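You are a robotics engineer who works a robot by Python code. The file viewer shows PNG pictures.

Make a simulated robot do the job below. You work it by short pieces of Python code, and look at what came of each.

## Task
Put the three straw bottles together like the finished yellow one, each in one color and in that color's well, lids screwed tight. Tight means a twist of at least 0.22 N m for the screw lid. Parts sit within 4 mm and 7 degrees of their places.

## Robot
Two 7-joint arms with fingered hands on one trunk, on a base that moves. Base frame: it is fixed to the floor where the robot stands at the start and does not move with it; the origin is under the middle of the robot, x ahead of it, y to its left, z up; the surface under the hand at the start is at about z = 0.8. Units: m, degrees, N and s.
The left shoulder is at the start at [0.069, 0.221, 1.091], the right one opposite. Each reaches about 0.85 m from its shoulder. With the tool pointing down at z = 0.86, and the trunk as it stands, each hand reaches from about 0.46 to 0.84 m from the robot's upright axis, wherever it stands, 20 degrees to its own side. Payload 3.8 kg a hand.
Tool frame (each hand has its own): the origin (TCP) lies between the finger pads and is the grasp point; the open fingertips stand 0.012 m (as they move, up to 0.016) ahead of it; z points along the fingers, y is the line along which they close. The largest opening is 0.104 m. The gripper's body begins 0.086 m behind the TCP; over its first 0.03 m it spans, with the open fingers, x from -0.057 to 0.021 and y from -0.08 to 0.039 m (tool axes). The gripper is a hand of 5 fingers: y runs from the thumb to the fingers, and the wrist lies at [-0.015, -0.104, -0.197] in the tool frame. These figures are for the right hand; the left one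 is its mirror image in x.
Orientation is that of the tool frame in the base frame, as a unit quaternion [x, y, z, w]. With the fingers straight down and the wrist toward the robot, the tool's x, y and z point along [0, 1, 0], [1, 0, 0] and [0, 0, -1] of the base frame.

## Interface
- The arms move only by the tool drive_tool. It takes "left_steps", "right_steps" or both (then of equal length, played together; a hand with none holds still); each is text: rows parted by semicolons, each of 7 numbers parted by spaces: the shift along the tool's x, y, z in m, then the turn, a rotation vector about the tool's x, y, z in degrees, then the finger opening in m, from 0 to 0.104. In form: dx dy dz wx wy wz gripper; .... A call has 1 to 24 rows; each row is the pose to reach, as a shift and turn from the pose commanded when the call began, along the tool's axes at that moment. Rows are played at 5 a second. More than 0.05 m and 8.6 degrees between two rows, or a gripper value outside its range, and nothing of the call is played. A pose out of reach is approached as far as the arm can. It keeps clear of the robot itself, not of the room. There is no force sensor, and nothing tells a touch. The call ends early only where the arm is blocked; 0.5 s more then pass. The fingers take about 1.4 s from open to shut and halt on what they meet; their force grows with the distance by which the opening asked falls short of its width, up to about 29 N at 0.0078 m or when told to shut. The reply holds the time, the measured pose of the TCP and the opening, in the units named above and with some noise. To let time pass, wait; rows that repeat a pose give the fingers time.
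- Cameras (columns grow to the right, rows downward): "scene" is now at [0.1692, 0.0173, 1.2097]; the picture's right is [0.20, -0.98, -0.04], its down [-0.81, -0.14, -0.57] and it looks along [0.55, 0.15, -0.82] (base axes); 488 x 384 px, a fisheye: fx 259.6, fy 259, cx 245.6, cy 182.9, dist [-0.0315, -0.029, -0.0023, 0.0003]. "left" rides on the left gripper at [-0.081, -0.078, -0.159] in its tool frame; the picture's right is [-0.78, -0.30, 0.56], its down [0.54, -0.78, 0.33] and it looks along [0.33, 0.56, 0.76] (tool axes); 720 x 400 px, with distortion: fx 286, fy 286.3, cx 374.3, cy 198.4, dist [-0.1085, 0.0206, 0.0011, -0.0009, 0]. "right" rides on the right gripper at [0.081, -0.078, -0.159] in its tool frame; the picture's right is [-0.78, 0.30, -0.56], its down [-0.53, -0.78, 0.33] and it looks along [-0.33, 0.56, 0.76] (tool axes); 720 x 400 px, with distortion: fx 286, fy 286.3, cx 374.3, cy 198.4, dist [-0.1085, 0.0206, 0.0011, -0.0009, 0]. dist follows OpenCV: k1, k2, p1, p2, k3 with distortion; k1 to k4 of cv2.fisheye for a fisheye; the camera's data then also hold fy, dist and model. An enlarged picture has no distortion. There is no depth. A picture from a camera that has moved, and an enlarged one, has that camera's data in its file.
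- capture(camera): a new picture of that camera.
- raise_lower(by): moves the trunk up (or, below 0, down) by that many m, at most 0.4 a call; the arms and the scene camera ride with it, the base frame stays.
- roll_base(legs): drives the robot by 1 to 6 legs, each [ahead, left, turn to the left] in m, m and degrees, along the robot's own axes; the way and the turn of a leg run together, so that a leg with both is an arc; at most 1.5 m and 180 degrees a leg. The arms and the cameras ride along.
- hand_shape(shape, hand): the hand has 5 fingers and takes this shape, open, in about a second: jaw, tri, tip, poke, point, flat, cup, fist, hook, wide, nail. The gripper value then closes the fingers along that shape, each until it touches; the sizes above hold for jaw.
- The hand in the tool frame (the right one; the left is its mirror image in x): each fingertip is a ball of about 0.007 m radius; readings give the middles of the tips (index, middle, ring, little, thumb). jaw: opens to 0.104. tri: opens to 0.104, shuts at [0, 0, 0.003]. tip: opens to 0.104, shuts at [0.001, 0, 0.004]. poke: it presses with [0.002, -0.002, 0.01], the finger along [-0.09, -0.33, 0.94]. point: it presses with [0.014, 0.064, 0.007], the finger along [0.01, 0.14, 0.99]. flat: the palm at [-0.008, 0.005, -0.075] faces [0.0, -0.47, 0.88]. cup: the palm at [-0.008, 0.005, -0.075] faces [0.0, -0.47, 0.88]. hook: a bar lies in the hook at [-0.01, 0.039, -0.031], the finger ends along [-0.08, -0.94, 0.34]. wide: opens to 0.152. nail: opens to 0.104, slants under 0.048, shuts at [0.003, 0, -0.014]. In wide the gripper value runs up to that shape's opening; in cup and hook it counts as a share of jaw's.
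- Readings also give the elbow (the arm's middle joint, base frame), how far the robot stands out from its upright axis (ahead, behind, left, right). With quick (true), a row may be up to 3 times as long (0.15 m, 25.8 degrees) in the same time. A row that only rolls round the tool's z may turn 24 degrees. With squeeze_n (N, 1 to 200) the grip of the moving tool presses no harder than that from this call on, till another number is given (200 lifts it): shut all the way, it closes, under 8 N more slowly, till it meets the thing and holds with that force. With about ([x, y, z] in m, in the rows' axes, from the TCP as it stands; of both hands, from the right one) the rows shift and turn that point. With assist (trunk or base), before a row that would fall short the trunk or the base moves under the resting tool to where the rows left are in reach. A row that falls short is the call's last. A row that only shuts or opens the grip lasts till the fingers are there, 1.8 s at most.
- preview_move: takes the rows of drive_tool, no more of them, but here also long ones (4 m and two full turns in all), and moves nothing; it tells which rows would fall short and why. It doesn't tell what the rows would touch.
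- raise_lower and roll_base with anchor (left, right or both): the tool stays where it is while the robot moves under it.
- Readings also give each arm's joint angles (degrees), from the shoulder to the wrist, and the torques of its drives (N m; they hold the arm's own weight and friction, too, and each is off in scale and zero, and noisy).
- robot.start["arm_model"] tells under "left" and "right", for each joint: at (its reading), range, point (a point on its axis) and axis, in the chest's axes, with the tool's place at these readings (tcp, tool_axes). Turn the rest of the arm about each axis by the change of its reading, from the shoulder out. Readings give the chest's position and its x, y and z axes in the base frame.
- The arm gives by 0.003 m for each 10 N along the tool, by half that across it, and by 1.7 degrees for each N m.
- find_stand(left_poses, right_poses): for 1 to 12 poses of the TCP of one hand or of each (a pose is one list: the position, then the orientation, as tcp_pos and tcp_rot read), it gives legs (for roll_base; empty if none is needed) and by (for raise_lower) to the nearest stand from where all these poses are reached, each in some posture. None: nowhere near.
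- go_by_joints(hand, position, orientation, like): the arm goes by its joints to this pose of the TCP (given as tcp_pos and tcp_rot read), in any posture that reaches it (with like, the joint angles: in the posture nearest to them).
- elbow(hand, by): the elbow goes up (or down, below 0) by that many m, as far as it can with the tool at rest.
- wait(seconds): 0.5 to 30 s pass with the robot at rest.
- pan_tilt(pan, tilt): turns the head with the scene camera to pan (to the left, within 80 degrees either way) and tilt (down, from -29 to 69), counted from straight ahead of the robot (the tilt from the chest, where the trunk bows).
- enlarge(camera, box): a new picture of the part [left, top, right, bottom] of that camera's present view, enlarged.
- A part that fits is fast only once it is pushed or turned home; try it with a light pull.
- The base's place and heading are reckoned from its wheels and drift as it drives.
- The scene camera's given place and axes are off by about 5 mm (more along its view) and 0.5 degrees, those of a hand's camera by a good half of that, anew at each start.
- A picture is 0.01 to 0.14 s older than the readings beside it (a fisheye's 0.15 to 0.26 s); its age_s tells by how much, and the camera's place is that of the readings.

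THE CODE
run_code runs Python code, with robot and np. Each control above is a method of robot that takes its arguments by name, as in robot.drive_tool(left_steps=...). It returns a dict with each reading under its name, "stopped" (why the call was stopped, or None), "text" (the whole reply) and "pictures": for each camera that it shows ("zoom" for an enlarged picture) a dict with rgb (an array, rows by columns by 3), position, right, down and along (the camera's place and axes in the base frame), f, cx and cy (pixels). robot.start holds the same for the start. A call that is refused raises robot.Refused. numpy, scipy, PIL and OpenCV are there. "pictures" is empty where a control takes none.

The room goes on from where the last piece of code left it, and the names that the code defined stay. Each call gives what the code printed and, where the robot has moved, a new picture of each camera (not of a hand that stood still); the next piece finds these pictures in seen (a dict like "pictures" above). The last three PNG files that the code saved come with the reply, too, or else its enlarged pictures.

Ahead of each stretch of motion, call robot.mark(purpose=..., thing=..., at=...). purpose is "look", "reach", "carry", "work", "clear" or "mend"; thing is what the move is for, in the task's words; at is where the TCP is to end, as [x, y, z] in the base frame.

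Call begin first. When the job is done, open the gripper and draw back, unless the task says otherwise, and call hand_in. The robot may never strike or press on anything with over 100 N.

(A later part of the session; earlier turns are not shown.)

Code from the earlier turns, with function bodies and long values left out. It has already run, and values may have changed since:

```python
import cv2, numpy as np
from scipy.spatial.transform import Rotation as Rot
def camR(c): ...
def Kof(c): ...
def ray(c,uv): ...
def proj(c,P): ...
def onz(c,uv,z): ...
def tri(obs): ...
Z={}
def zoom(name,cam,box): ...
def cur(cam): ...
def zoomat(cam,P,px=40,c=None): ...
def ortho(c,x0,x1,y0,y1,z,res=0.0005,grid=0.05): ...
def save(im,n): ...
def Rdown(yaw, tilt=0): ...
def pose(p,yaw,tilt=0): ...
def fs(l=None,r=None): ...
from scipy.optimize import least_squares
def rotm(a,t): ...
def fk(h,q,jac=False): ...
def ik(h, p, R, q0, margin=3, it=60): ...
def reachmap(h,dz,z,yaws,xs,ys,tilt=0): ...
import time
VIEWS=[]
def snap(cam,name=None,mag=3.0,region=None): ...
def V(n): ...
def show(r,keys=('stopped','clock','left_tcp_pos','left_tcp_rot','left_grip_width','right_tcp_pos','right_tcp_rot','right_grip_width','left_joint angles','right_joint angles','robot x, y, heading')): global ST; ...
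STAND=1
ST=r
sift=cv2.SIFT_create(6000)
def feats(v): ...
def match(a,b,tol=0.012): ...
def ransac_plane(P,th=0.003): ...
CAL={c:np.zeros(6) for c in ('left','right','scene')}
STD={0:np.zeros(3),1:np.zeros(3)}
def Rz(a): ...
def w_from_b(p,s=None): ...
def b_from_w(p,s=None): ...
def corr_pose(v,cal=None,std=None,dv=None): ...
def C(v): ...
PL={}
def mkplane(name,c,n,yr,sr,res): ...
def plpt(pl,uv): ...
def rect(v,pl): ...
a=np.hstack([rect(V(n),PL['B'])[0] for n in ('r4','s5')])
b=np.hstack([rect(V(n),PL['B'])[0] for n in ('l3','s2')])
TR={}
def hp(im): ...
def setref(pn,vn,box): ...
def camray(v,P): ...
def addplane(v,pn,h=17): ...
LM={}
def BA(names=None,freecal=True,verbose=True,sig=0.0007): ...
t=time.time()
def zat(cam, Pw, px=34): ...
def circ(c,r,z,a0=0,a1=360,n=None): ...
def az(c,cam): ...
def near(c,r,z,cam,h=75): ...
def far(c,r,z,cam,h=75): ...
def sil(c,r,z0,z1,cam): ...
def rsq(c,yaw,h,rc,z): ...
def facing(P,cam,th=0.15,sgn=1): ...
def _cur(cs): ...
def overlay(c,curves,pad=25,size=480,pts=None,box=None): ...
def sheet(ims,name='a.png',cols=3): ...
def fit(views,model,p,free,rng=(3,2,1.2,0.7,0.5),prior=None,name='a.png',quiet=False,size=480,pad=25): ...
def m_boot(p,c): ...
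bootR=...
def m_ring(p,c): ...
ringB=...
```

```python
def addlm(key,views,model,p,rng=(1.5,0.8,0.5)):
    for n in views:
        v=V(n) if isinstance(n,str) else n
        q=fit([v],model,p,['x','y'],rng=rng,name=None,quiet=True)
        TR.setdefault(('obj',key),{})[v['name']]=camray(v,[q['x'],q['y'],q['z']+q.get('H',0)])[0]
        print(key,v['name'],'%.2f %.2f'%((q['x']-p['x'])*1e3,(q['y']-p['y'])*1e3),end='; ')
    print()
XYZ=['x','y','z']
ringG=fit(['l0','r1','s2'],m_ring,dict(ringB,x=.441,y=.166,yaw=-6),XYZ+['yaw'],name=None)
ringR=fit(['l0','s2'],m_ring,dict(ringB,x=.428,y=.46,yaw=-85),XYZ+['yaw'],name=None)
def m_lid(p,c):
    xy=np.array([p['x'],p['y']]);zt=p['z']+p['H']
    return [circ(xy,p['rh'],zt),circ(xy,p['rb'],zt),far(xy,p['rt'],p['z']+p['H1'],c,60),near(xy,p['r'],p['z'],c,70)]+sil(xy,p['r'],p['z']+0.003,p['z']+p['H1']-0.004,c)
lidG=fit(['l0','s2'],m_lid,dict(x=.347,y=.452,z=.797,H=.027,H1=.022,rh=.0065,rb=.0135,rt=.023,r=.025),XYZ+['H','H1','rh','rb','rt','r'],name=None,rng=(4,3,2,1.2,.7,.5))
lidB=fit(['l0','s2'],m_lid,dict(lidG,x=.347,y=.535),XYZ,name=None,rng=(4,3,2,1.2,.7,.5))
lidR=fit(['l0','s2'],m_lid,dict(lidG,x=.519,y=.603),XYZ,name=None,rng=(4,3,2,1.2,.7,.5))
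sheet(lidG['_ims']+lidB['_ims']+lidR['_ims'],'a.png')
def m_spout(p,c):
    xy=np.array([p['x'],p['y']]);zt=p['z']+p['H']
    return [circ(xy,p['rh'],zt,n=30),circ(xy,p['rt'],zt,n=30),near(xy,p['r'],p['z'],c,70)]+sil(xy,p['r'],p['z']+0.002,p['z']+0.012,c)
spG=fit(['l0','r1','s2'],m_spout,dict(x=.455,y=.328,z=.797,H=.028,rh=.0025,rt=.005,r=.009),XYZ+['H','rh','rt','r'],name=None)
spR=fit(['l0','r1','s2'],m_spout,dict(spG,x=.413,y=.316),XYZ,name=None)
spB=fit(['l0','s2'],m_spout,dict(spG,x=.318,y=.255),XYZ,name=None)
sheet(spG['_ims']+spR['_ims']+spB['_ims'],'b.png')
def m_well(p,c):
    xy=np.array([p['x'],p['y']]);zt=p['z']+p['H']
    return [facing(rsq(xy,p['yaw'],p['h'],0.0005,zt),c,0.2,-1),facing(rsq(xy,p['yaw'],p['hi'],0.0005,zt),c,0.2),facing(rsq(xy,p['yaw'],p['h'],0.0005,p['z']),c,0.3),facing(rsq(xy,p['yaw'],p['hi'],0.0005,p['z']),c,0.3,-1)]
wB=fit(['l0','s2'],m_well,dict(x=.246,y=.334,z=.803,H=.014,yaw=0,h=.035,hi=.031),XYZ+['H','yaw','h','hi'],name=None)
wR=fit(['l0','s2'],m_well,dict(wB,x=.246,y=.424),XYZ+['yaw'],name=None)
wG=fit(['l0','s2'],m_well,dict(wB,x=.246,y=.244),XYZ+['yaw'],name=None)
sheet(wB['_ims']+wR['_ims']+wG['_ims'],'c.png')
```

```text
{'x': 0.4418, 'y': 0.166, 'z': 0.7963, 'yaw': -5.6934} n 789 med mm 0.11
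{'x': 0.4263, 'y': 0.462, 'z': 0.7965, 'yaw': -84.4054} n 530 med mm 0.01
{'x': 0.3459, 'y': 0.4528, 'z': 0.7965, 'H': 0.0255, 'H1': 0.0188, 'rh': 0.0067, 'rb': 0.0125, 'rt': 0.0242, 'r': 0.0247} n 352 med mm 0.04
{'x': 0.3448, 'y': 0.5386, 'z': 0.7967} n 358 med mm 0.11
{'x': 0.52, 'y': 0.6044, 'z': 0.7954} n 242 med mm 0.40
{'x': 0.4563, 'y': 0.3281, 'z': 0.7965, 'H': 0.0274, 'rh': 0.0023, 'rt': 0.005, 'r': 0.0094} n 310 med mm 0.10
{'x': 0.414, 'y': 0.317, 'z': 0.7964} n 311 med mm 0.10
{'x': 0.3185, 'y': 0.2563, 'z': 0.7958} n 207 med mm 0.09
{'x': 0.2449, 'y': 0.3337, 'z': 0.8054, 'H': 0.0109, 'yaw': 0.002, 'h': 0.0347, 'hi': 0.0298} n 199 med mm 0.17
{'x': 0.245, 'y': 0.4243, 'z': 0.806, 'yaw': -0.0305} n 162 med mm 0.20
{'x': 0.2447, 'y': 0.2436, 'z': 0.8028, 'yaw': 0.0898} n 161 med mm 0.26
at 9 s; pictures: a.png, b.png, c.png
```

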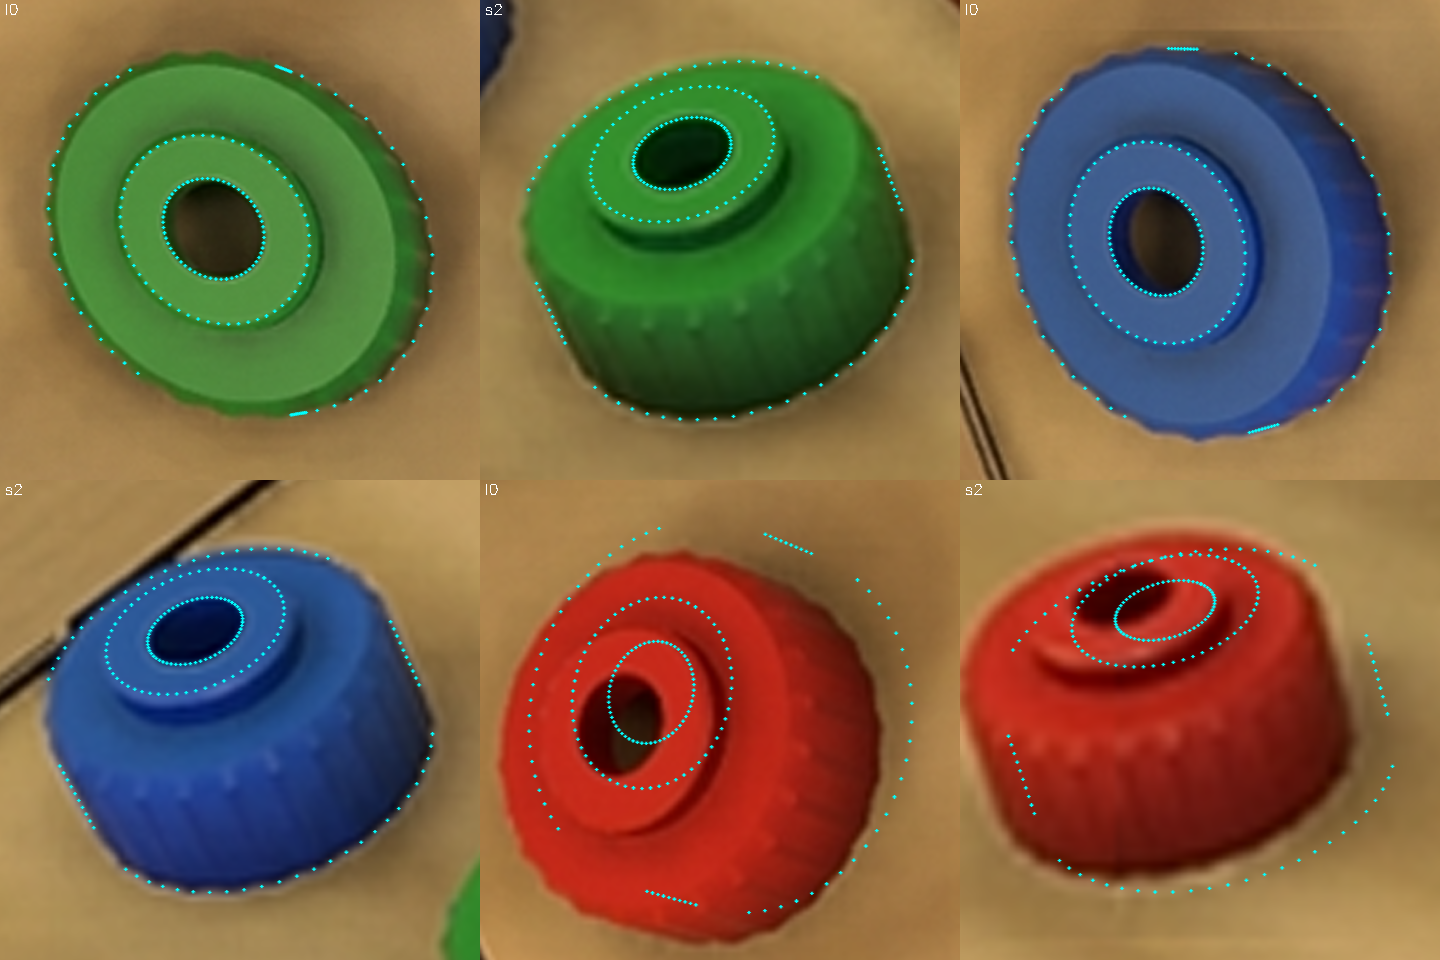

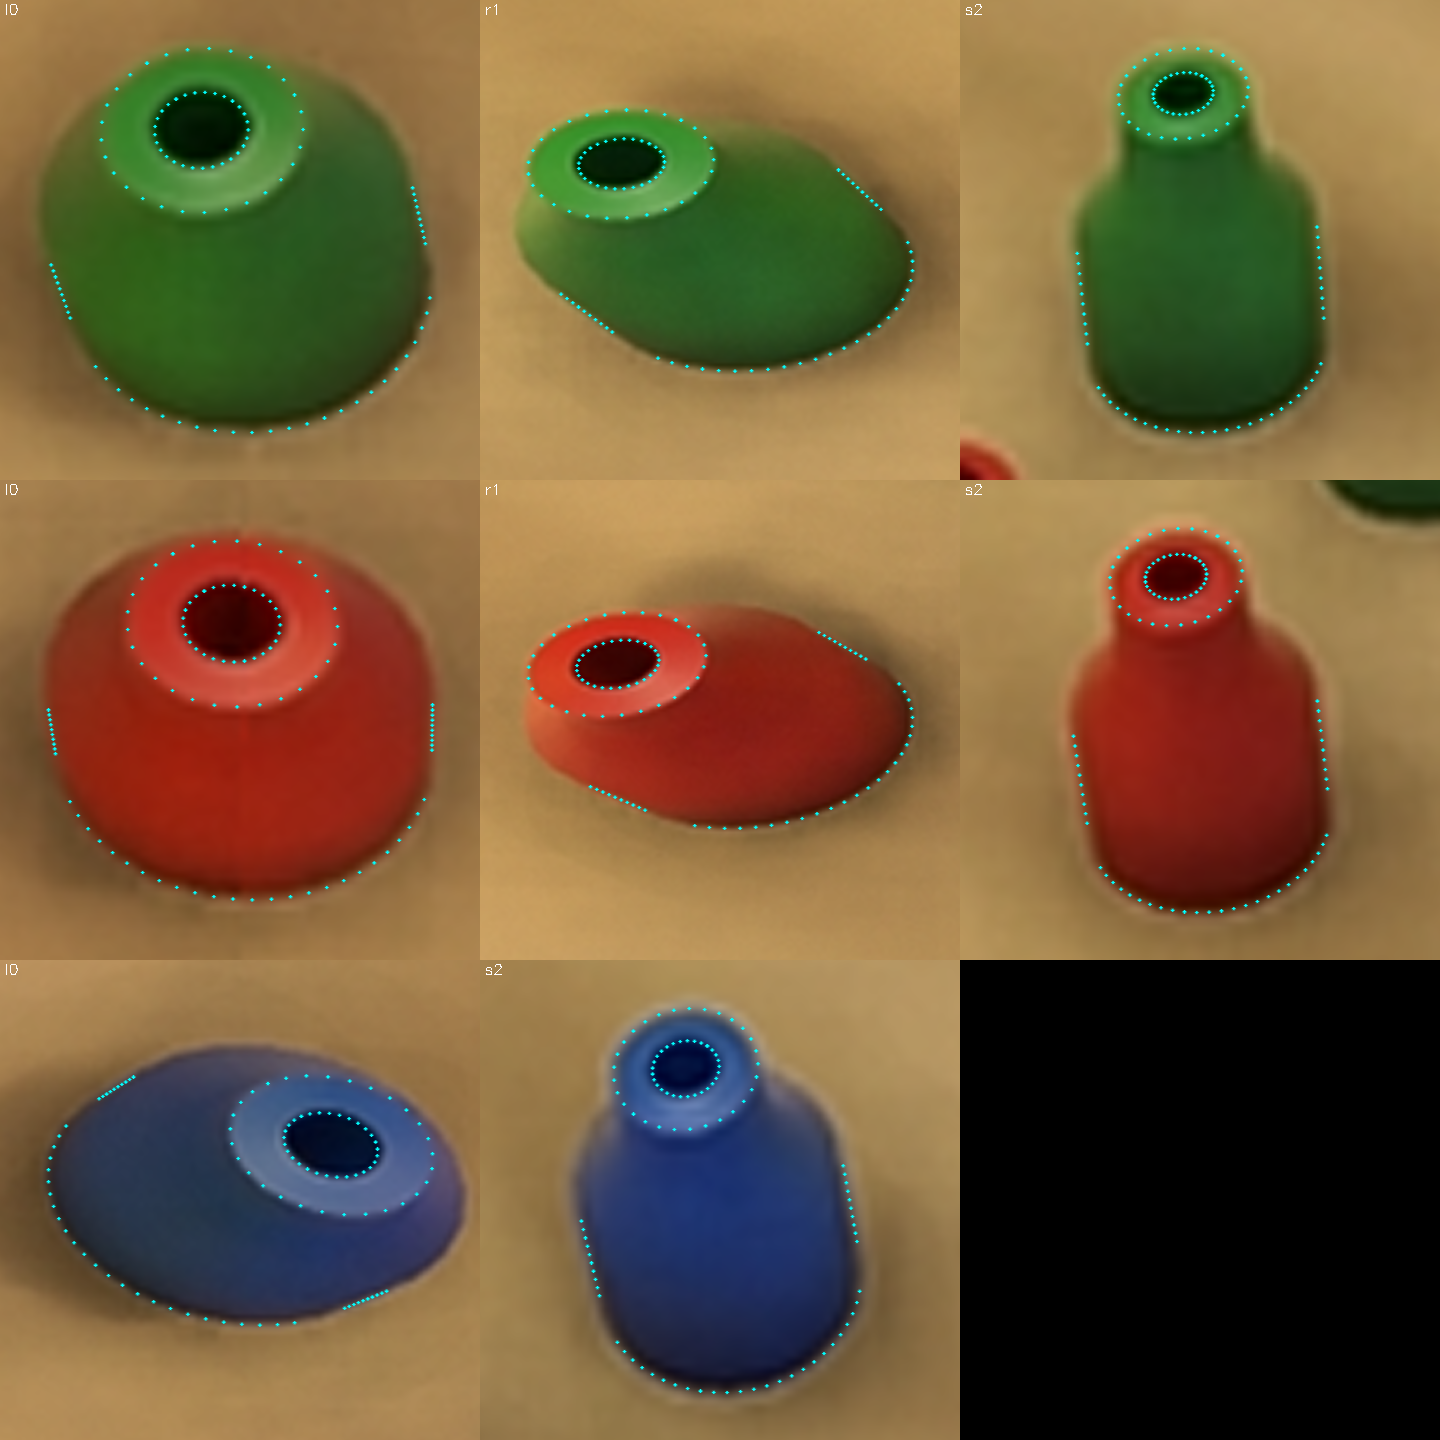

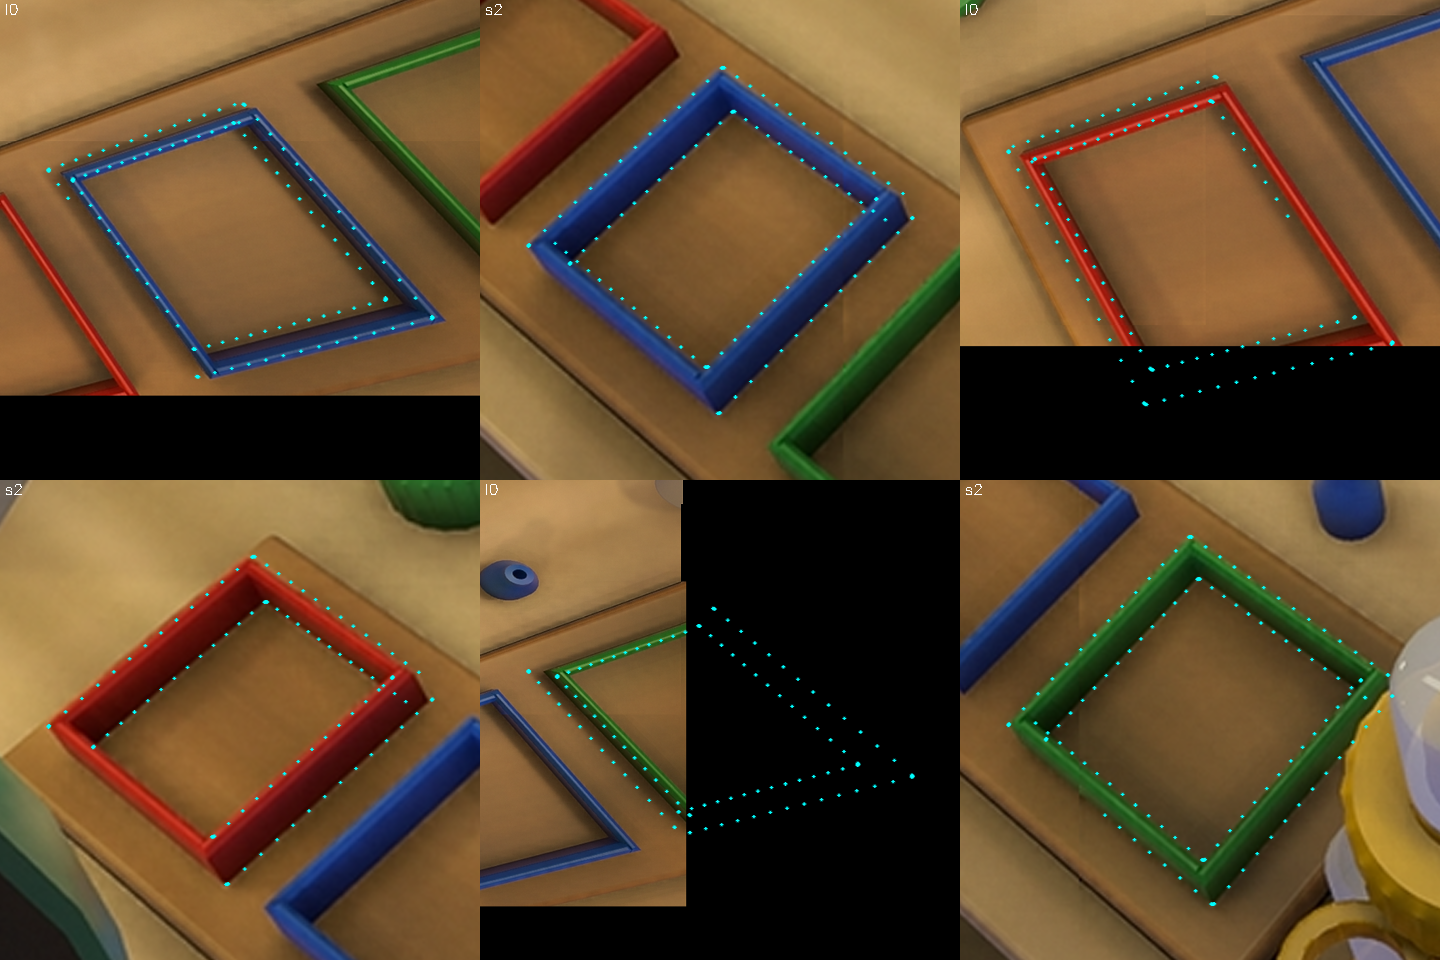

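```python
def coarse(views,model,p,span=0.008,step=0.001,yaws=(0,),zs=(0,)):
    cams=[C(v) for v in views];pre=[]
    for c in cams:
        uv=np.vstack([proj(c,P) for P,m in _cur(model(p,c))]);sc=c['f']/((np.array([p['x'],p['y'],p['z']])-c['position'])@c['along'])*1e-3
        mg=(span*1e3*1.6+12)*sc;H,W=c['rgb'].shape[:2]
        lo=np.clip(uv.min(0)-mg,0,[W-8,H-8]).astype(int);hi=np.maximum(np.clip(uv.max(0)+mg,0,[W,H]).astype(int),lo+8)
        im=cv2.GaussianBlur(c['rgb'][lo[1]:hi[1],lo[0]:hi[0]].astype(np.float32),(0,0),max(0.8,0.4*step*1e3*sc))
        pre.append((lo,cv2.Sobel(im,-1,1,0)*sc/8,cv2.Sobel(im,-1,0,1)*sc/8))
    g=np.arange(-span,span+1e-9,step);DX,DY=[a.ravel() for a in np.meshgrid(g,g)];best=(-1,)
    for dyaw in yaws:
      for dz in zs:
        q=dict(p);q['z']+=dz
        if 'yaw' in q:q['yaw']+=dyaw
        S=np.zeros(len(DX))
        for c,(lo,gx,gy) in zip(cams,pre):
            for P,m in _cur(model(q,c)):
                if not m.any():continue
                uv=proj(c,P);t=np.gradient(uv,axis=0);t/=np.linalg.norm(t,axis=1)[:,None]+1e-9;n=np.c_[-t[:,1],t[:,0]][m]
                Q=P[m][None]+np.c_[DX,DY,0*DX][:,None,:];u=(proj(c,Q.reshape(-1,3)).reshape(len(DX),-1,2)-lo).astype(np.float32)
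                a=cv2.remap(gx,u[...,0],u[...,1],cv2.INTER_LINEAR)*n[None,:,:1]+cv2.remap(gy,u[...,0],u[...,1],cv2.INTER_LINEAR)*n[None,:,1:]
                S+=np.sqrt(np.linalg.norm(a,axis=2)).sum(1)
        j=S.argmax()
        if S[j]>best[0]:best=(S[j],dict(q,x=q['x']+DX[j],y=q['y']+DY[j]))
    return best[1]
def loc(views,model,p,free=('x','y'),span=0.008,yaws=(0,),zs=(0,),rng=(1.5,1,0.7,0.5),step=0.001,**k):
    return fit(views,model,coarse(views,model,p,span,step,yaws,zs),list(free),rng=rng,**k)
ZT=0.7965
lidR=loc(['l0','s2'],m_lid,dict(lidG,x=.519,y=.607),XYZ,name=None)
wB=loc(['l0','s2'],m_well,dict(x=.245,y=.331,z=.803,H=.014,yaw=0,h=.034,hi=.0305),XYZ+['H','yaw','h','hi'],name=None,zs=(-.002,0,.002))
wR=loc(['l0','s2'],m_well,dict(wB,y=.422),XYZ+['yaw'],name=None)
wG=loc(['l0','s2'],m_well,dict(wB,y=.24),XYZ+['yaw'],name=None)
sheet(wB['_ims']+wR['_ims']+wG['_ims'],'a.png')
def m_cap(p,c):
    xy=np.array([p['x'],p['y']]);zt=p['z']+p['H']
    return [far(xy,p['rt'],zt,c,70),near(xy,p['r'],p['z'],c,70)]+sil(xy,p['r'],p['z']+0.002,zt-0.004,c)
caps=[loc(['r1','s2'],m_cap,dict(x=x,y=y,z=ZT,H=.032,r=.0135,rt=.0125),['x','y','H','r','rt'],name=None) for x,y in((.406,.06),(.366,.149),(.321,.167))]
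sheet(sum([c['_ims'] for c in caps],[]),'b.png')
def m_bottle(p,c):
    xy=np.array([p['x'],p['y']]);zt=p['z']+p['H']
    return [circ(xy,p['ro'],zt),circ(xy,p['ri'],zt),facing(rsq(xy,p['yaw'],p['h'],p['rc'],p['z']),c,0.3),facing(rsq(xy,p['yaw'],p['h'],p['rc'],p['z']+p['Hs']),c,0.3,-1)]
P,e=tri([(C('l0'),np.array([779,371])/.55),(C('s2'),np.array([612,250])/.55)]);print(P,e)
botB=loc(['l0','s2'],m_bottle,dict(x=P[0],y=P[1],z=ZT,H=P[2]-ZT,Hs=P[2]-ZT-.028,ro=.0185,ri=.016,h=.025,rc=.008,yaw=40),['x','y','H','Hs','ro','ri','h','rc','yaw'],yaws=range(-45,45,3),name='c.png',size=700)
```

```text
{'x': 0.5174, 'y': 0.6093, 'z': 0.7972} n 341 med mm 0.21
{'x': 0.2441, 'y': 0.3328, 'z': 0.8051, 'H': 0.0141, 'yaw': -0.0559, 'h': 0.0335, 'hi': 0.0309} n 221 med mm 0.09
{'x': 0.2441, 'y': 0.4233, 'z': 0.8058, 'yaw': 0.015} n 158 med mm 0.11
{'x': 0.2438, 'y': 0.2411, 'z': 0.8062, 'yaw': 0.099} n 174 med mm 0.14
{'x': 0.4096, 'y': 0.064, 'H': 0.029, 'r': 0.0133, 'rt': 0.013} n 139 med mm 0.10
{'x': 0.3709, 'y': 0.1481, 'H': 0.0303, 'r': 0.0132, 'rt': 0.0122} n 136 med mm 0.09
{'x': 0.3254, 'y': 0.1664, 'H': 0.0285, 'r': 0.0133, 'rt': 0.0131} n 139 med mm 0.07
[0.5359 0.4984 0.9262] [0.0014, 0.0014]
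{'x': 0.539, 'y': 0.5041, 'H': 0.1301, 'Hs': 0.1049, 'ro': 0.019, 'ri': 0.0159, 'h': 0.0245, 'rc': 0.0118, 'yaw': 63.3901} n 336 med mm 0.11
at 9 s; pictures: a.png, b.png, c.png
```

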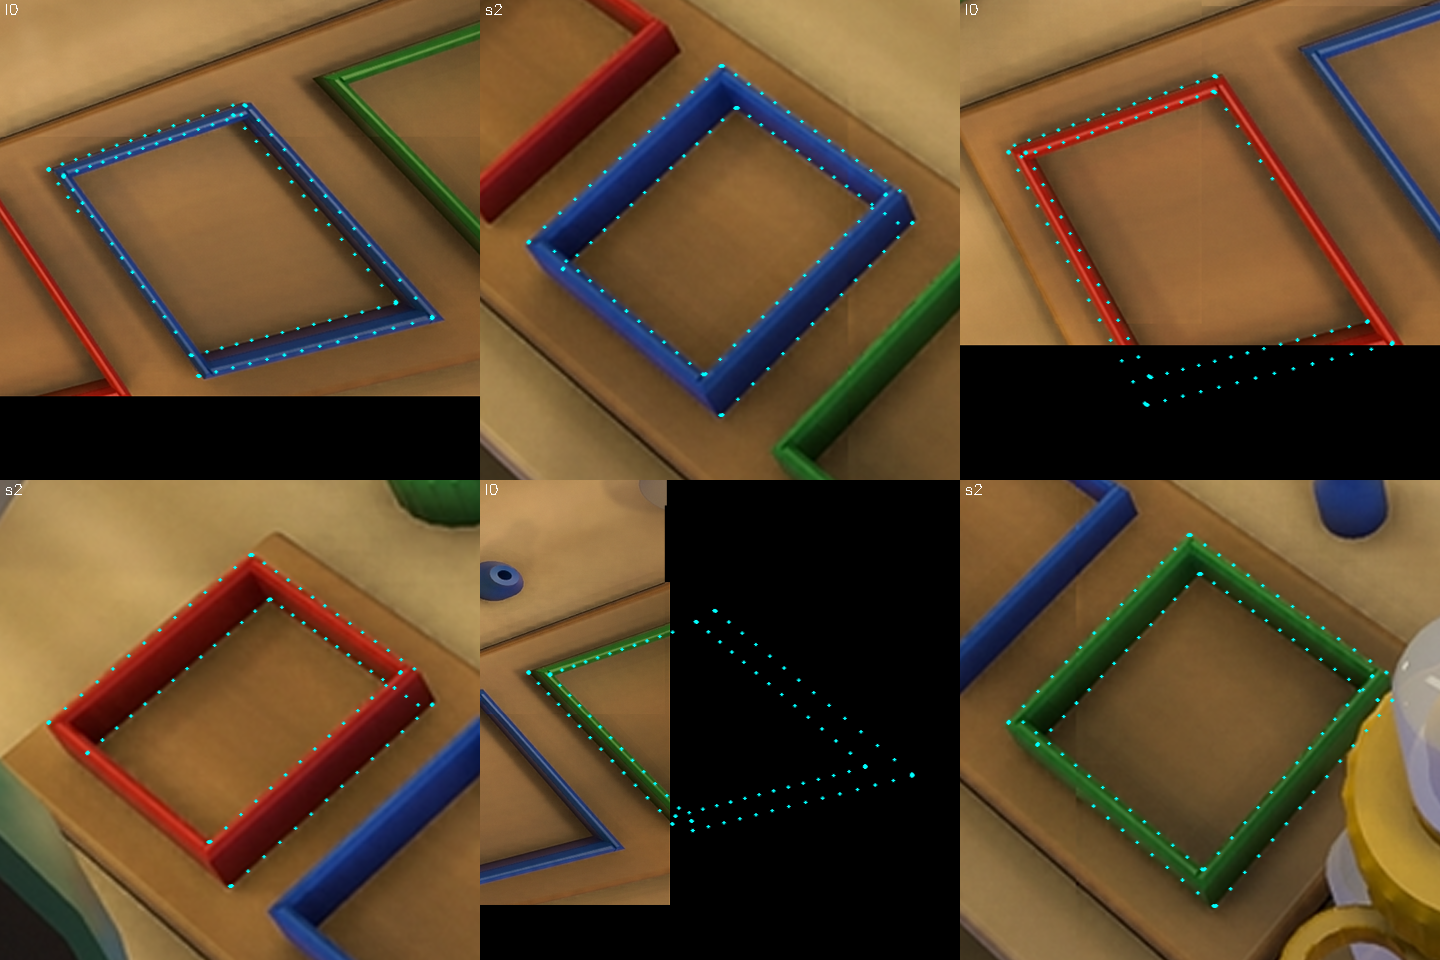

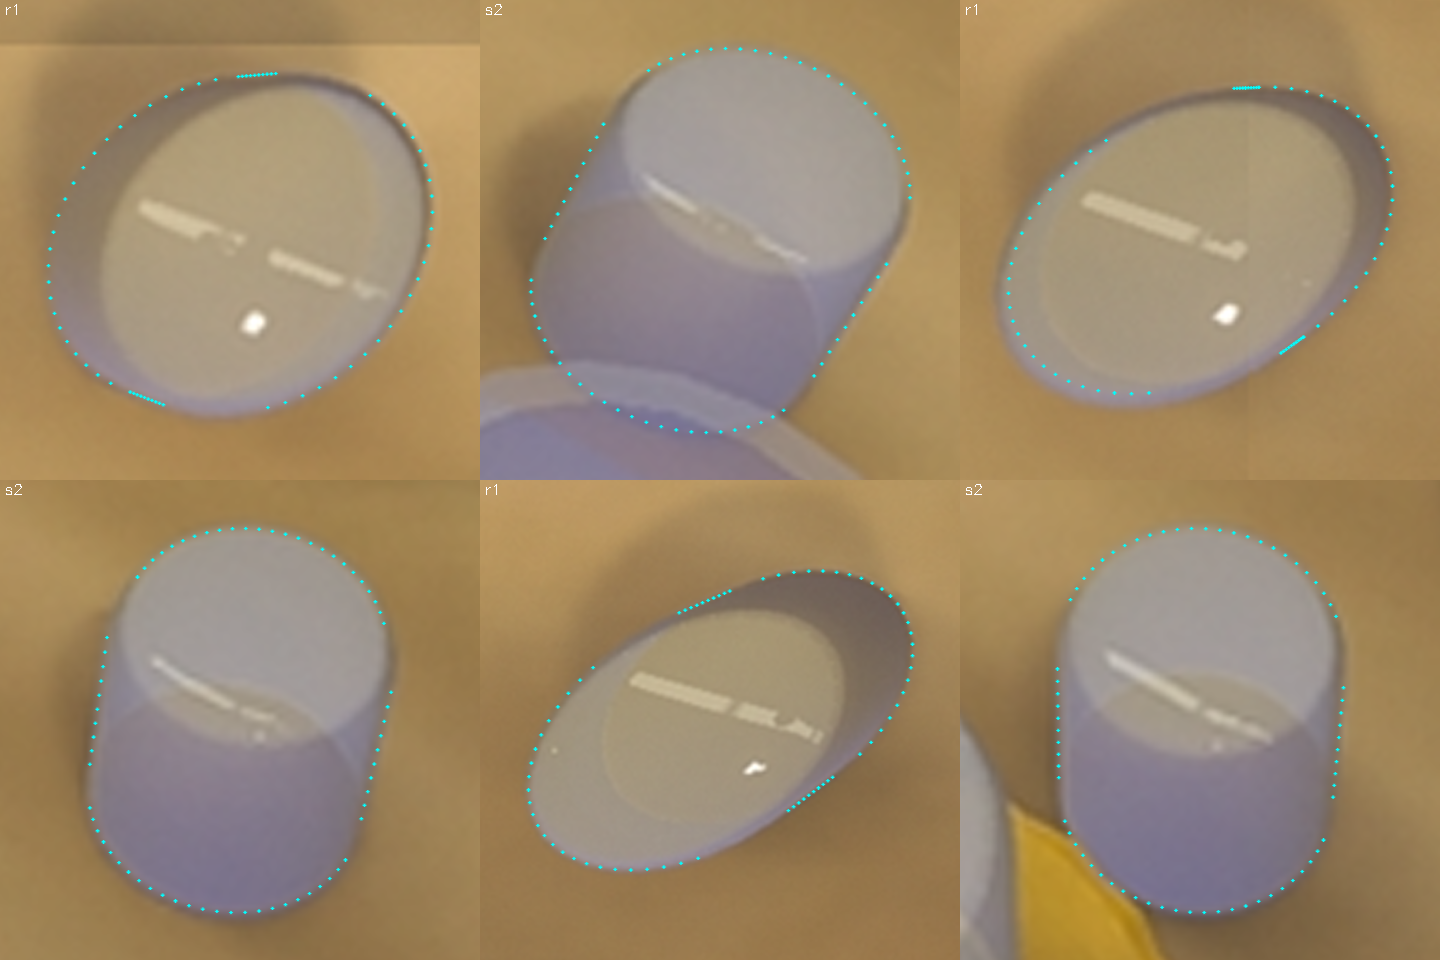

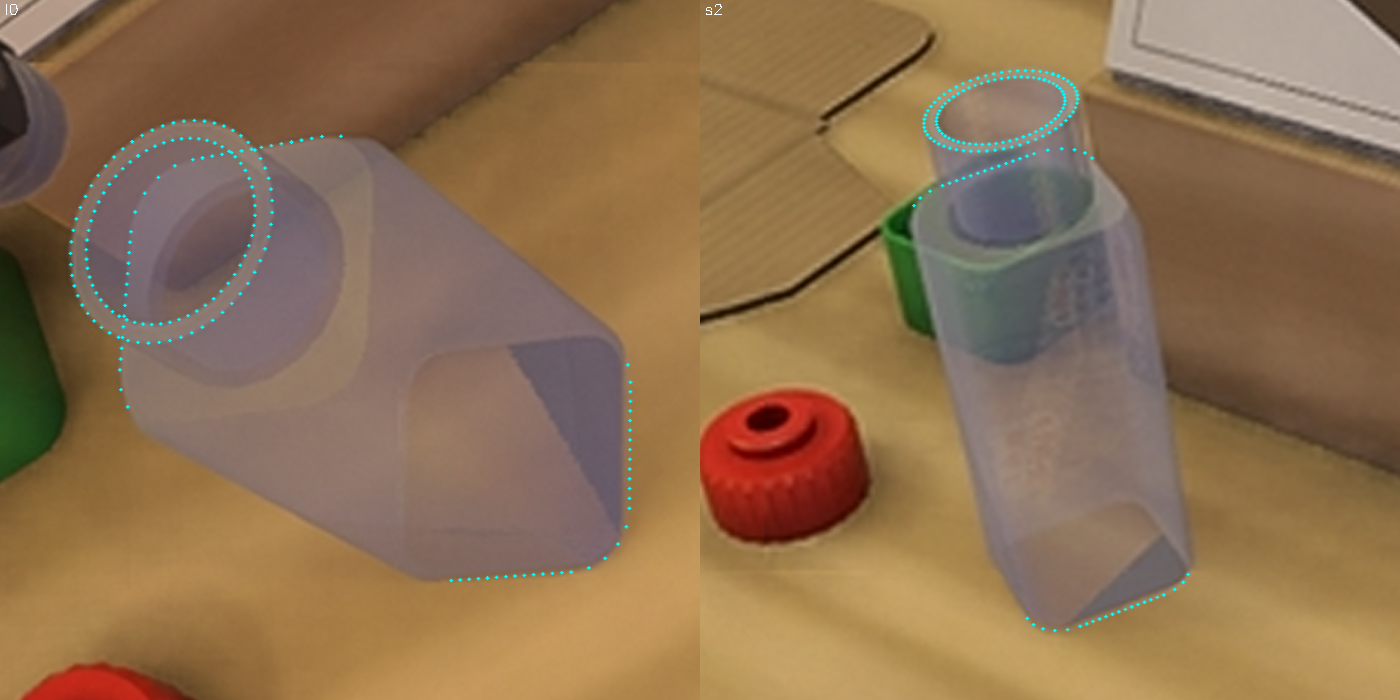

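```python
for k,p in (('ringB',ringB),('ringG',ringG)):addlm(k,['l0','r1','s2'],m_ring,p)
addlm('ringR',['l0','s2'],m_ring,ringR)
for k,p in (('spG',spG),('spR',spR)):addlm(k,['l0','r1','s2'],m_spout,p)
addlm('spB',['l0','s2'],m_spout,spB);addlm('lidG',['l0','s2'],m_lid,lidG);addlm('lidB',['l0','s2'],m_lid,lidB)
def m_boot(p,c):
    xy=np.array([p['x'],p['y']]);zt=p['z']+p['H']
    return [facing(rsq(xy,p['yaw'],p['h'],p['rc'],zt),c,0.1,-1),facing(rsq(xy,p['yaw'],p['hi'],p['rc']-(p['h']-p['hi']),zt),c,0.3),facing(rsq(xy,p['yaw'],p['h'],p['rc'],p['z']),c,0.3)]
zb=[zat('scene',[0.53,-0.53,0.81]),zat('right',[0.53,-0.53,0.81])]
bootB=loc(zb,m_boot,dict(bootR,x=.535,y=-.53,z=ZT,H=.032,hi=.0265,yaw=35),XYZ+['H','yaw','h','hi'],yaws=range(-12,13,2),span=0.012,name='a.png',size=600)
addlm('bootB',['r4','s5'],m_boot,bootB)
BA()
a=dict(Z['rack1'],cam='scene',stand=1);ca=C(a)
print('rack bottom corners',onz(ca,np.array([[197,886],[113,722],[600,799]])/2,ZT))
print(tri([(ca,np.array([197,884])/2),(C(dict(Z['rack1r'],cam='right',stand=1)),[150,314])]))
print(tri([(ca,np.array([489,716])/2),(C(dict(Z['rack1r'],cam='right',stand=1)),[318,303])]))
```

```text
ringB l0 0.16 -0.07; ringB r1 -0.00 0.11; ringB s2 -0.15 -0.10; 
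ringG l0 0.20 -0.03; ringG r1 -0.11 0.10; ringG s2 -0.11 -0.07; 
ringR l0 0.01 -0.01; ringR s2 -0.04 0.03; 
spG l0 0.08 -0.03; spG r1 -0.00 0.03; spG s2 -0.07 -0.04; 
spR l0 0.10 -0.05; spR r1 -0.02 0.02; spR s2 -0.12 -0.13; 
spB l0 0.05 -0.04; spB s2 -0.12 0.02; 
lidG l0 -0.03 0.01; lidG s2 0.07 -0.01; 
lidB l0 -0.02 0.02; lidB s2 0.07 -0.08; 
{'x': 0.5498, 'y': -0.5427, 'z': 0.7943, 'H': 0.0307, 'yaw': 46.5714, 'h': 0.03, 'hi': 0.0271} n 75 med mm 0.10
bootB r4 -0.26 -0.05; bootB s5 -0.14 -0.34; 
left t mm [-1.5825  0.6295 -2.4143] r deg [-0.107   0.1768 -0.0897]
right t mm [0.3927 0.6321 1.5481] r deg [0.3127 0.0509 0.2407]
scene t mm [2.5919 1.994  4.2451] r deg [0.345  0.2096 0.3228]
stand 1 [-0.1156  4.6816] -0.16905309252571077
l0 64 med mrad 0.03 [ 0.    0.03 -0.12] [0.006 0.    0.018]
r1 40 med mrad 0.07 [ 0.03 -0.11 -0.02] [ 0.019  0.013 -0.019]
s2 99 med mrad 0.05 [0.03 0.04 0.05] [-0.008  0.002  0.014]
l3 77 med mrad 0.06 [-0.02 -0.03  0.1 ] [-0.007  0.002 -0.019]
r4 70 med mrad 0.04 [-0.03  0.12  0.04] [-0.015 -0.012  0.022]
s5 70 med mrad 0.05 [-0.02 -0.03 -0.04] [ 0.009 -0.001 -0.013]
rack bottom corners [[ 0.6544 -0.5454  0.7965]
 [ 0.7188 -0.5315  0.7965]
 [ 0.6769 -0.6452  0.7965]]
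(array([ 0.6534, -0.5457,  0.7983]), [0.0005, 0.0005])
(array([ 0.7108, -0.6243,  0.798 ]), [0.0004, 0.0004])
at 9 s; pictures: a.png
```

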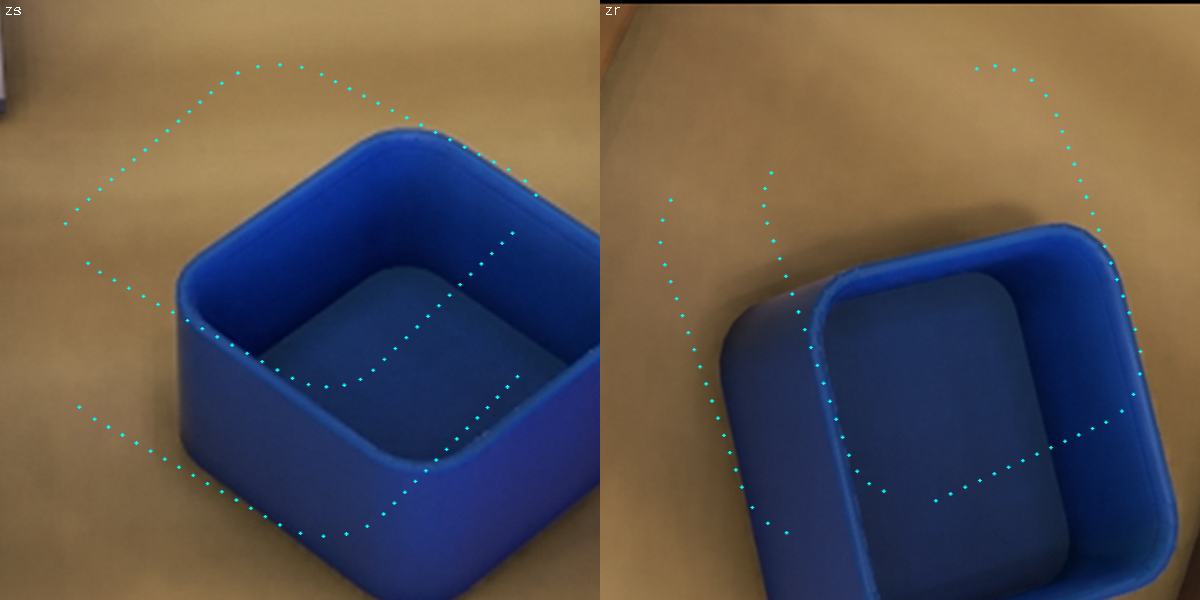

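```python
TR.pop(('obj','bootB'))
zb=[zat('scene',[0.53,-0.56,0.81]),zat('right',[0.53,-0.56,0.81])]
bootB=loc(zb,m_boot,dict(bootR,x=.53,y=-.56,z=ZT,H=.031,hi=.0265,yaw=42),XYZ+['H','yaw','h','hi'],yaws=range(-12,13,2),span=0.012,name='a.png',size=600)
addlm('bootB',['r4','s5'],m_boot,bootB)
BA(verbose=False)
ca=C(a)
# rack base plate: front-left corner, direction along, depth
c0=onz(ca,np.array([197,886])/2,ZT);c1=onz(ca,np.array([600,799])/2,ZT);c2=onz(ca,np.array([113,726])/2,ZT)
u=(c1-c0)/np.linalg.norm(c1-c0);n=np.array([-u[1],u[0],0]);depth=(c2-c0)@n;print(c0,u,n,depth)
def onplane(c,uv,p0,n):
    d=ray(c,uv);return c['position']+d*((p0-c['position'])@n)/(d@n)
mid=c0+n*depth/2
for nm,pts in (('tip',[(274,762),(489,714)]),('disc',[(283,320),(527,281),(750,254)]),('top',[(285,220),(535,180),(765,151)]),('stub w',[(255,260),(313,262)]),('disc w',[(196,322),(370,320)]),('tube w',[(263,600),(292,600)])):
    print(nm,[onplane(ca,np.array(p)/2,mid,n) for p in pts])
print('rack top',onplane(ca,np.array([181,437])/2,c0,n))
save(ortho(C('s5'),0.3,0.85,-0.9,-0.35,ZT,0.0007),'b.png')
v=V('s5');uv=proj(C(v),[0.58,-0.66,0.9]).astype(int);print(uv)
save(v['rgb'][uv[1]-300:uv[1]+400,uv[0]-400:uv[0]+400],'c.png')
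```

```text
{'x': 0.5315, 'y': -0.5579, 'z': 0.7963, 'H': 0.031, 'yaw': 38.733, 'h': 0.0291, 'hi': 0.0272} n 160 med mm 0.05
bootB r4 0.16 -0.63; bootB s5 0.38 0.14; 
[ 0.6545 -0.5453  0.7965] [ 0.2206 -0.9754  0.    ] [0.9754 0.2206 0.    ] 0.06439507711129018
tip [array([ 0.6927, -0.5679,  0.8015]), array([ 0.705 , -0.6225,  0.8027])]
disc [array([ 0.6926, -0.5677,  0.9169]), array([ 0.705 , -0.6223,  0.9168]), array([ 0.7169, -0.675 ,  0.9145])]
top [array([ 0.6926, -0.5677,  0.9392]), array([ 0.7049, -0.6221,  0.9396]), array([ 0.7168, -0.6749,  0.9382])]
stub w [array([ 0.6912, -0.5614,  0.9315]), array([ 0.694 , -0.5739,  0.929 ])]
disc w [array([ 0.6884, -0.5489,  0.9197]), array([ 0.697 , -0.587 ,  0.9136])]
tube w [array([ 0.6919, -0.5644,  0.8481]), array([ 0.6934, -0.5713,  0.8466])]
rack top [ 0.6538 -0.5422  0.9138]
[1313  708]
at 9 s; pictures: a.png, b.png, c.png
```

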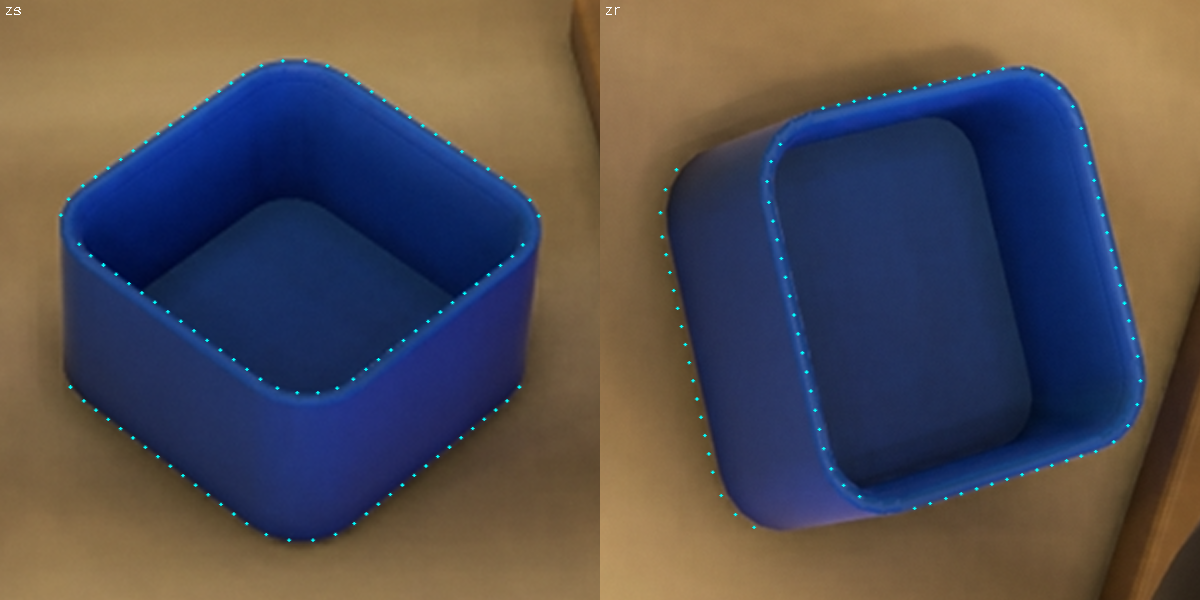

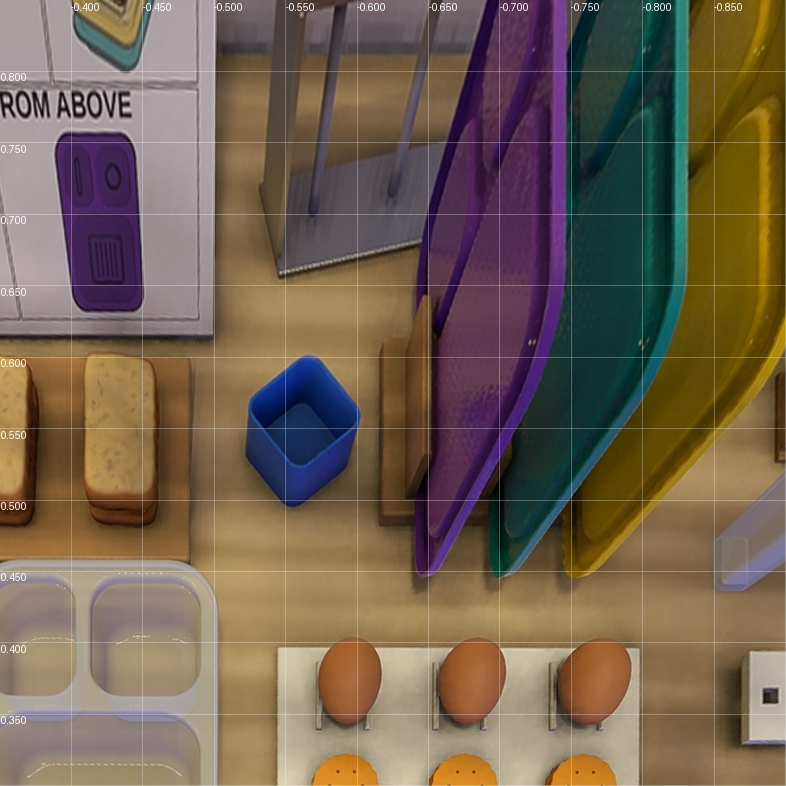

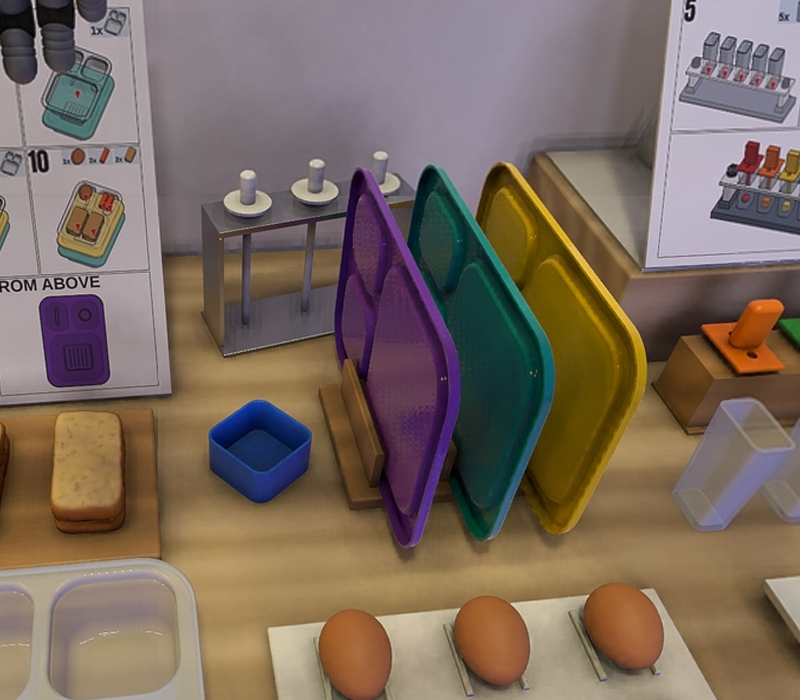

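```python
GR={'left':0.104,'right':0.104}
print(repr(ST['right_tcp_rot']),repr(ST['right_tcp_pos']))
def tcp(h,st=None):
    st=st or ST;return w_from_b(np.array(st[h+'_tcp_pos'],float)),Rz(STD[STAND][2])@Rot.from_quat(st[h+'_tcp_rot']).as_matrix()
def yawof(R): return np.degrees(np.arctan2(R[1,1]-R[0,0],R[0,1]+R[1,0]))
def WP(p,yaw=None,g=None,v=0.042,r=0.04,R=None): return dict(p=np.array(p,float),yaw=yaw,g=g,v=v,r=r,R=R)
YAW={'left':0.,'right':0.}
def cur_yaw(h):
    y=yawof(tcp(h)[1]);return y+360*round((YAW[h]-y)/360)
def dense(h,wps,start=None,wmax=7.8):
    p0,R0=start or tcp(h);y0=cur_yaw(h) if start is None else yawof(R0)
    def tl(R,y): return Rot.from_matrix(R@Rdown(y).T).as_rotvec()
    K=[np.r_[p0,y0,tl(R0,y0)]];G=[GR[h]];Vv=[None];Rr=[0]
    for w in wps:
        if w['R'] is not None:
            y=yawof(w['R']);y+=360*round(((w['yaw'] if w['yaw'] is not None else K[-1][3])-y)/360);t=tl(w['R'],y)
        else: y=K[-1][3] if w['yaw'] is None else w['yaw'];t=np.zeros(3)
        K.append(np.r_[w['p'],y,t]);G.append(G[-1] if w['g'] is None else w['g']);Vv.append(w['v']);Rr.append(w['r'])
    pts=[];meta=[];a=K[0]
    for i in range(1,len(K)):
        if i<len(K)-1 and Rr[i]>0:
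            f1=min(0.5,Rr[i]/max(1e-6,np.linalg.norm(K[i][:3]-K[i-1][:3])));f2=min(0.5,Rr[i]/max(1e-6,np.linalg.norm(K[i+1][:3]-K[i][:3])))
            b=K[i]+(K[i-1]-K[i])*f1;c=K[i]+(K[i+1]-K[i])*f2
        else:b=c=K[i]
        for t in np.linspace(0,1,40,endpoint=False):pts.append(a+(b-a)*t);meta.append((G[i],Vv[i]))
        if b is not c:
            for t in np.linspace(0,1,30,endpoint=False):
                pts.append((1-t)**2*b+2*t*(1-t)*K[i]+t*t*c);meta.append((G[i] if t<.5 else G[i+1],Vv[i]*(1-t)+Vv[i+1]*t))
        a=c
    pts.append(K[-1]);meta.append((G[-1],Vv[-1]));pts=np.array(pts);meta=np.array(meta)
    d=np.diff(pts,axis=0);ang=np.abs(d[:,3])+np.degrees(np.linalg.norm(d[:,4:],axis=1))
    s=np.r_[0,np.cumsum(np.maximum(np.linalg.norm(d[:,:3],axis=1)/meta[:-1,1],ang/wmax)+1e-9)]
    return s,pts,meta,(p0,R0)
def ease(N,ramp):
    v=np.minimum(1,np.minimum(np.arange(1,N+1),np.arange(N,0,-1))/(ramp+1.));return np.cumsum(v)/v.sum(),v.sum()
def plan(paths,ramp=1,wmax=7.8):
    D={h:dense(h,w,wmax=wmax) for h,w in paths.items()};S=max(d[0][-1] for d in D.values());N=1
    while ease(N,ramp)[1]<S and not(N==1 and S<=1):N+=1
    u=ease(N,ramp)[0];out={}
    for h,(s,pts,meta,st) in D.items():
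        ss=u*s[-1];Q=np.array([np.interp(ss,s,pts[:,k]) for k in range(7)]).T;gi=np.clip(np.searchsorted(s,ss-1e-7),0,len(s)-1)
        out[h]=(st,[(q[:3],Rot.from_rotvec(q[4:]).as_matrix()@Rdown(q[3]),meta[i,0],q[3]) for q,i in zip(Q,gi)])
    return out
def rowtxt(st,rows):
    p0,R0=st
    return '; '.join(' '.join('%.5f'%x for x in np.r_[R0.T@(r[0]-p0),np.degrees(Rot.from_matrix(R0.T@r[1]).as_rotvec()),r[2]]) for r in rows)
def preview(**paths):
    o=plan(paths);k={}
    for h,(st,rows) in o.items():
        idx=np.unique(np.linspace(0,len(rows)-1,min(24,len(rows))).round().astype(int));k[h+'_steps']=rowtxt(st,[rows[i] for i in idx]);print(h,len(rows),'rows')
    t=robot.preview_move(**k)['text'];print(t);return t
def status(hs=('left','right')):
    for h in hs:
        p,R=tcp(h);y=cur_yaw(h);t=np.degrees(Rot.from_matrix(R@Rdown(y).T).as_rotvec())
        print(h,'p',p,'yaw %.2f'%y,'tilt',np.round(t[:2],2),'w',ST[h+'_grip_width'],'q',ST[h+'_joint angles'],'elb',np.round(w_from_b(ST[h+'_elbow']),3),'tq',ST[h+'_joint torques'])
def go(ramp=1,wmax=7.8,quiet=False,kw={},**paths):
    global ST
    o=plan(paths,ramp,wmax);N=len(next(iter(o.values()))[1]);nc=int(np.ceil(N/24));cuts=np.linspace(0,N,nc+1).round().astype(int)
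    st={h:o[h][0] for h in o}
    for a,b in zip(cuts[:-1],cuts[1:]):
        ST=robot.drive_tool(**{h+'_steps':rowtxt(st[h],o[h][1][a:b]) for h in o},**kw)
        for h in o: st[h]=o[h][1][b-1][:2];GR[h]=o[h][1][b-1][2];YAW[h]=o[h][1][b-1][3]
        if ST['stopped']:print('STOPPED',ST['stopped'],ST['text'][:400]);break
    if not quiet:
        print('t',ST['clock'],N,'rows');status(list(o))
    return not ST['stopped']
def grip(h,g,sq=None,n=1):
    global ST
    k={} if sq is None else dict(squeeze_n=sq)
    ST=robot.drive_tool(**{h+'_steps':'; '.join(['0 0 0 0 0 0 %.4f'%g]*n)},**k);GR[h]=g
    print('grip',h,ST[h+'_grip_width'],ST['stopped'],ST[h+'_fingertips'])
def shape(h,s):
    global ST
    ST=robot.hand_shape(shape=s,hand=h);GR[h]=0.104;print(s,ST[h+'_grip_width'],ST[h+'_fingertips'])
def mark(purpose,thing,p): robot.mark(purpose=purpose,thing=thing,at=[round(float(x),4) for x in b_from_w(np.array(p,float))])
status()
straws=[np.array([0.6926,-0.5677]),np.array([0.705,-0.6222]),np.array([0.7173,-0.6765])]
s3=straws[2]
preview(right=[WP([0.62,-0.62,1.08],0,0.05),WP([*s3,1.0],0),WP([*s3,0.93],0),WP([*s3,1.11],0),WP([0.5,-0.72,1.11],0)])
preview(left=[WP([0.45,-0.36,1.03],-51),WP([.5315,-.558,.92],-51),WP([.5315,-.558,.82],-51)])
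```

```text
[0.702, 0.712, 0.0, -0.001] [0.4461, -0.4366, 1.0945]
left p [ 0.3538 -0.0142  1.0891] yaw 0.64 tilt [0. 0.] w 0.1039 q [16.5, 71.0, 47.8, 114.7, 80.7, -109.1, 10.7] elb [0.061 0.028 1.019] tq [7.69, 12.95, 5.2, 0.86, -0.2, 0.82, -0.13]
right p [ 0.4446 -0.4332  1.0945] yaw 0.64 tilt [0.08 0.08] w 0.1036 q [110.3, 14.7, -64.3, 102.0, -115.1, 111.2, -103.8] elb [ 0.327 -0.744  1.146] tq [16.22, 1.41, 5.11, -2.28, -0.66, -0.35, 0.13]
right 21 rows
every row is in reach
right fingertips at the last pose, as now bent (base frame): [[0.56, -0.717, 1.108], [0.561, -0.734, 1.107], [0.561, -0.751, 1.111], [0.559, -0.766, 1.13], [0.443, -0.723, 1.109]]
left 18 rows
left hand would fall short: row 13, 14, 15, 16, 17, 18 (row 13: the arm would meet the other arm; short by 0.03 m and 0.0 degrees; another posture of the arm reaches the last pose; with assist the robot looks for a place from which the rows are in reach)
left fingertips at the last pose, as now bent (base frame): [[0.564, -0.61, 0.819], [0.578, -0.6, 0.818], [0.592, -0.59, 0.822], [0.602, -0.578, 0.841], [0.495, -0.515, 0.82]]
at 9 s; pictures: scene
```

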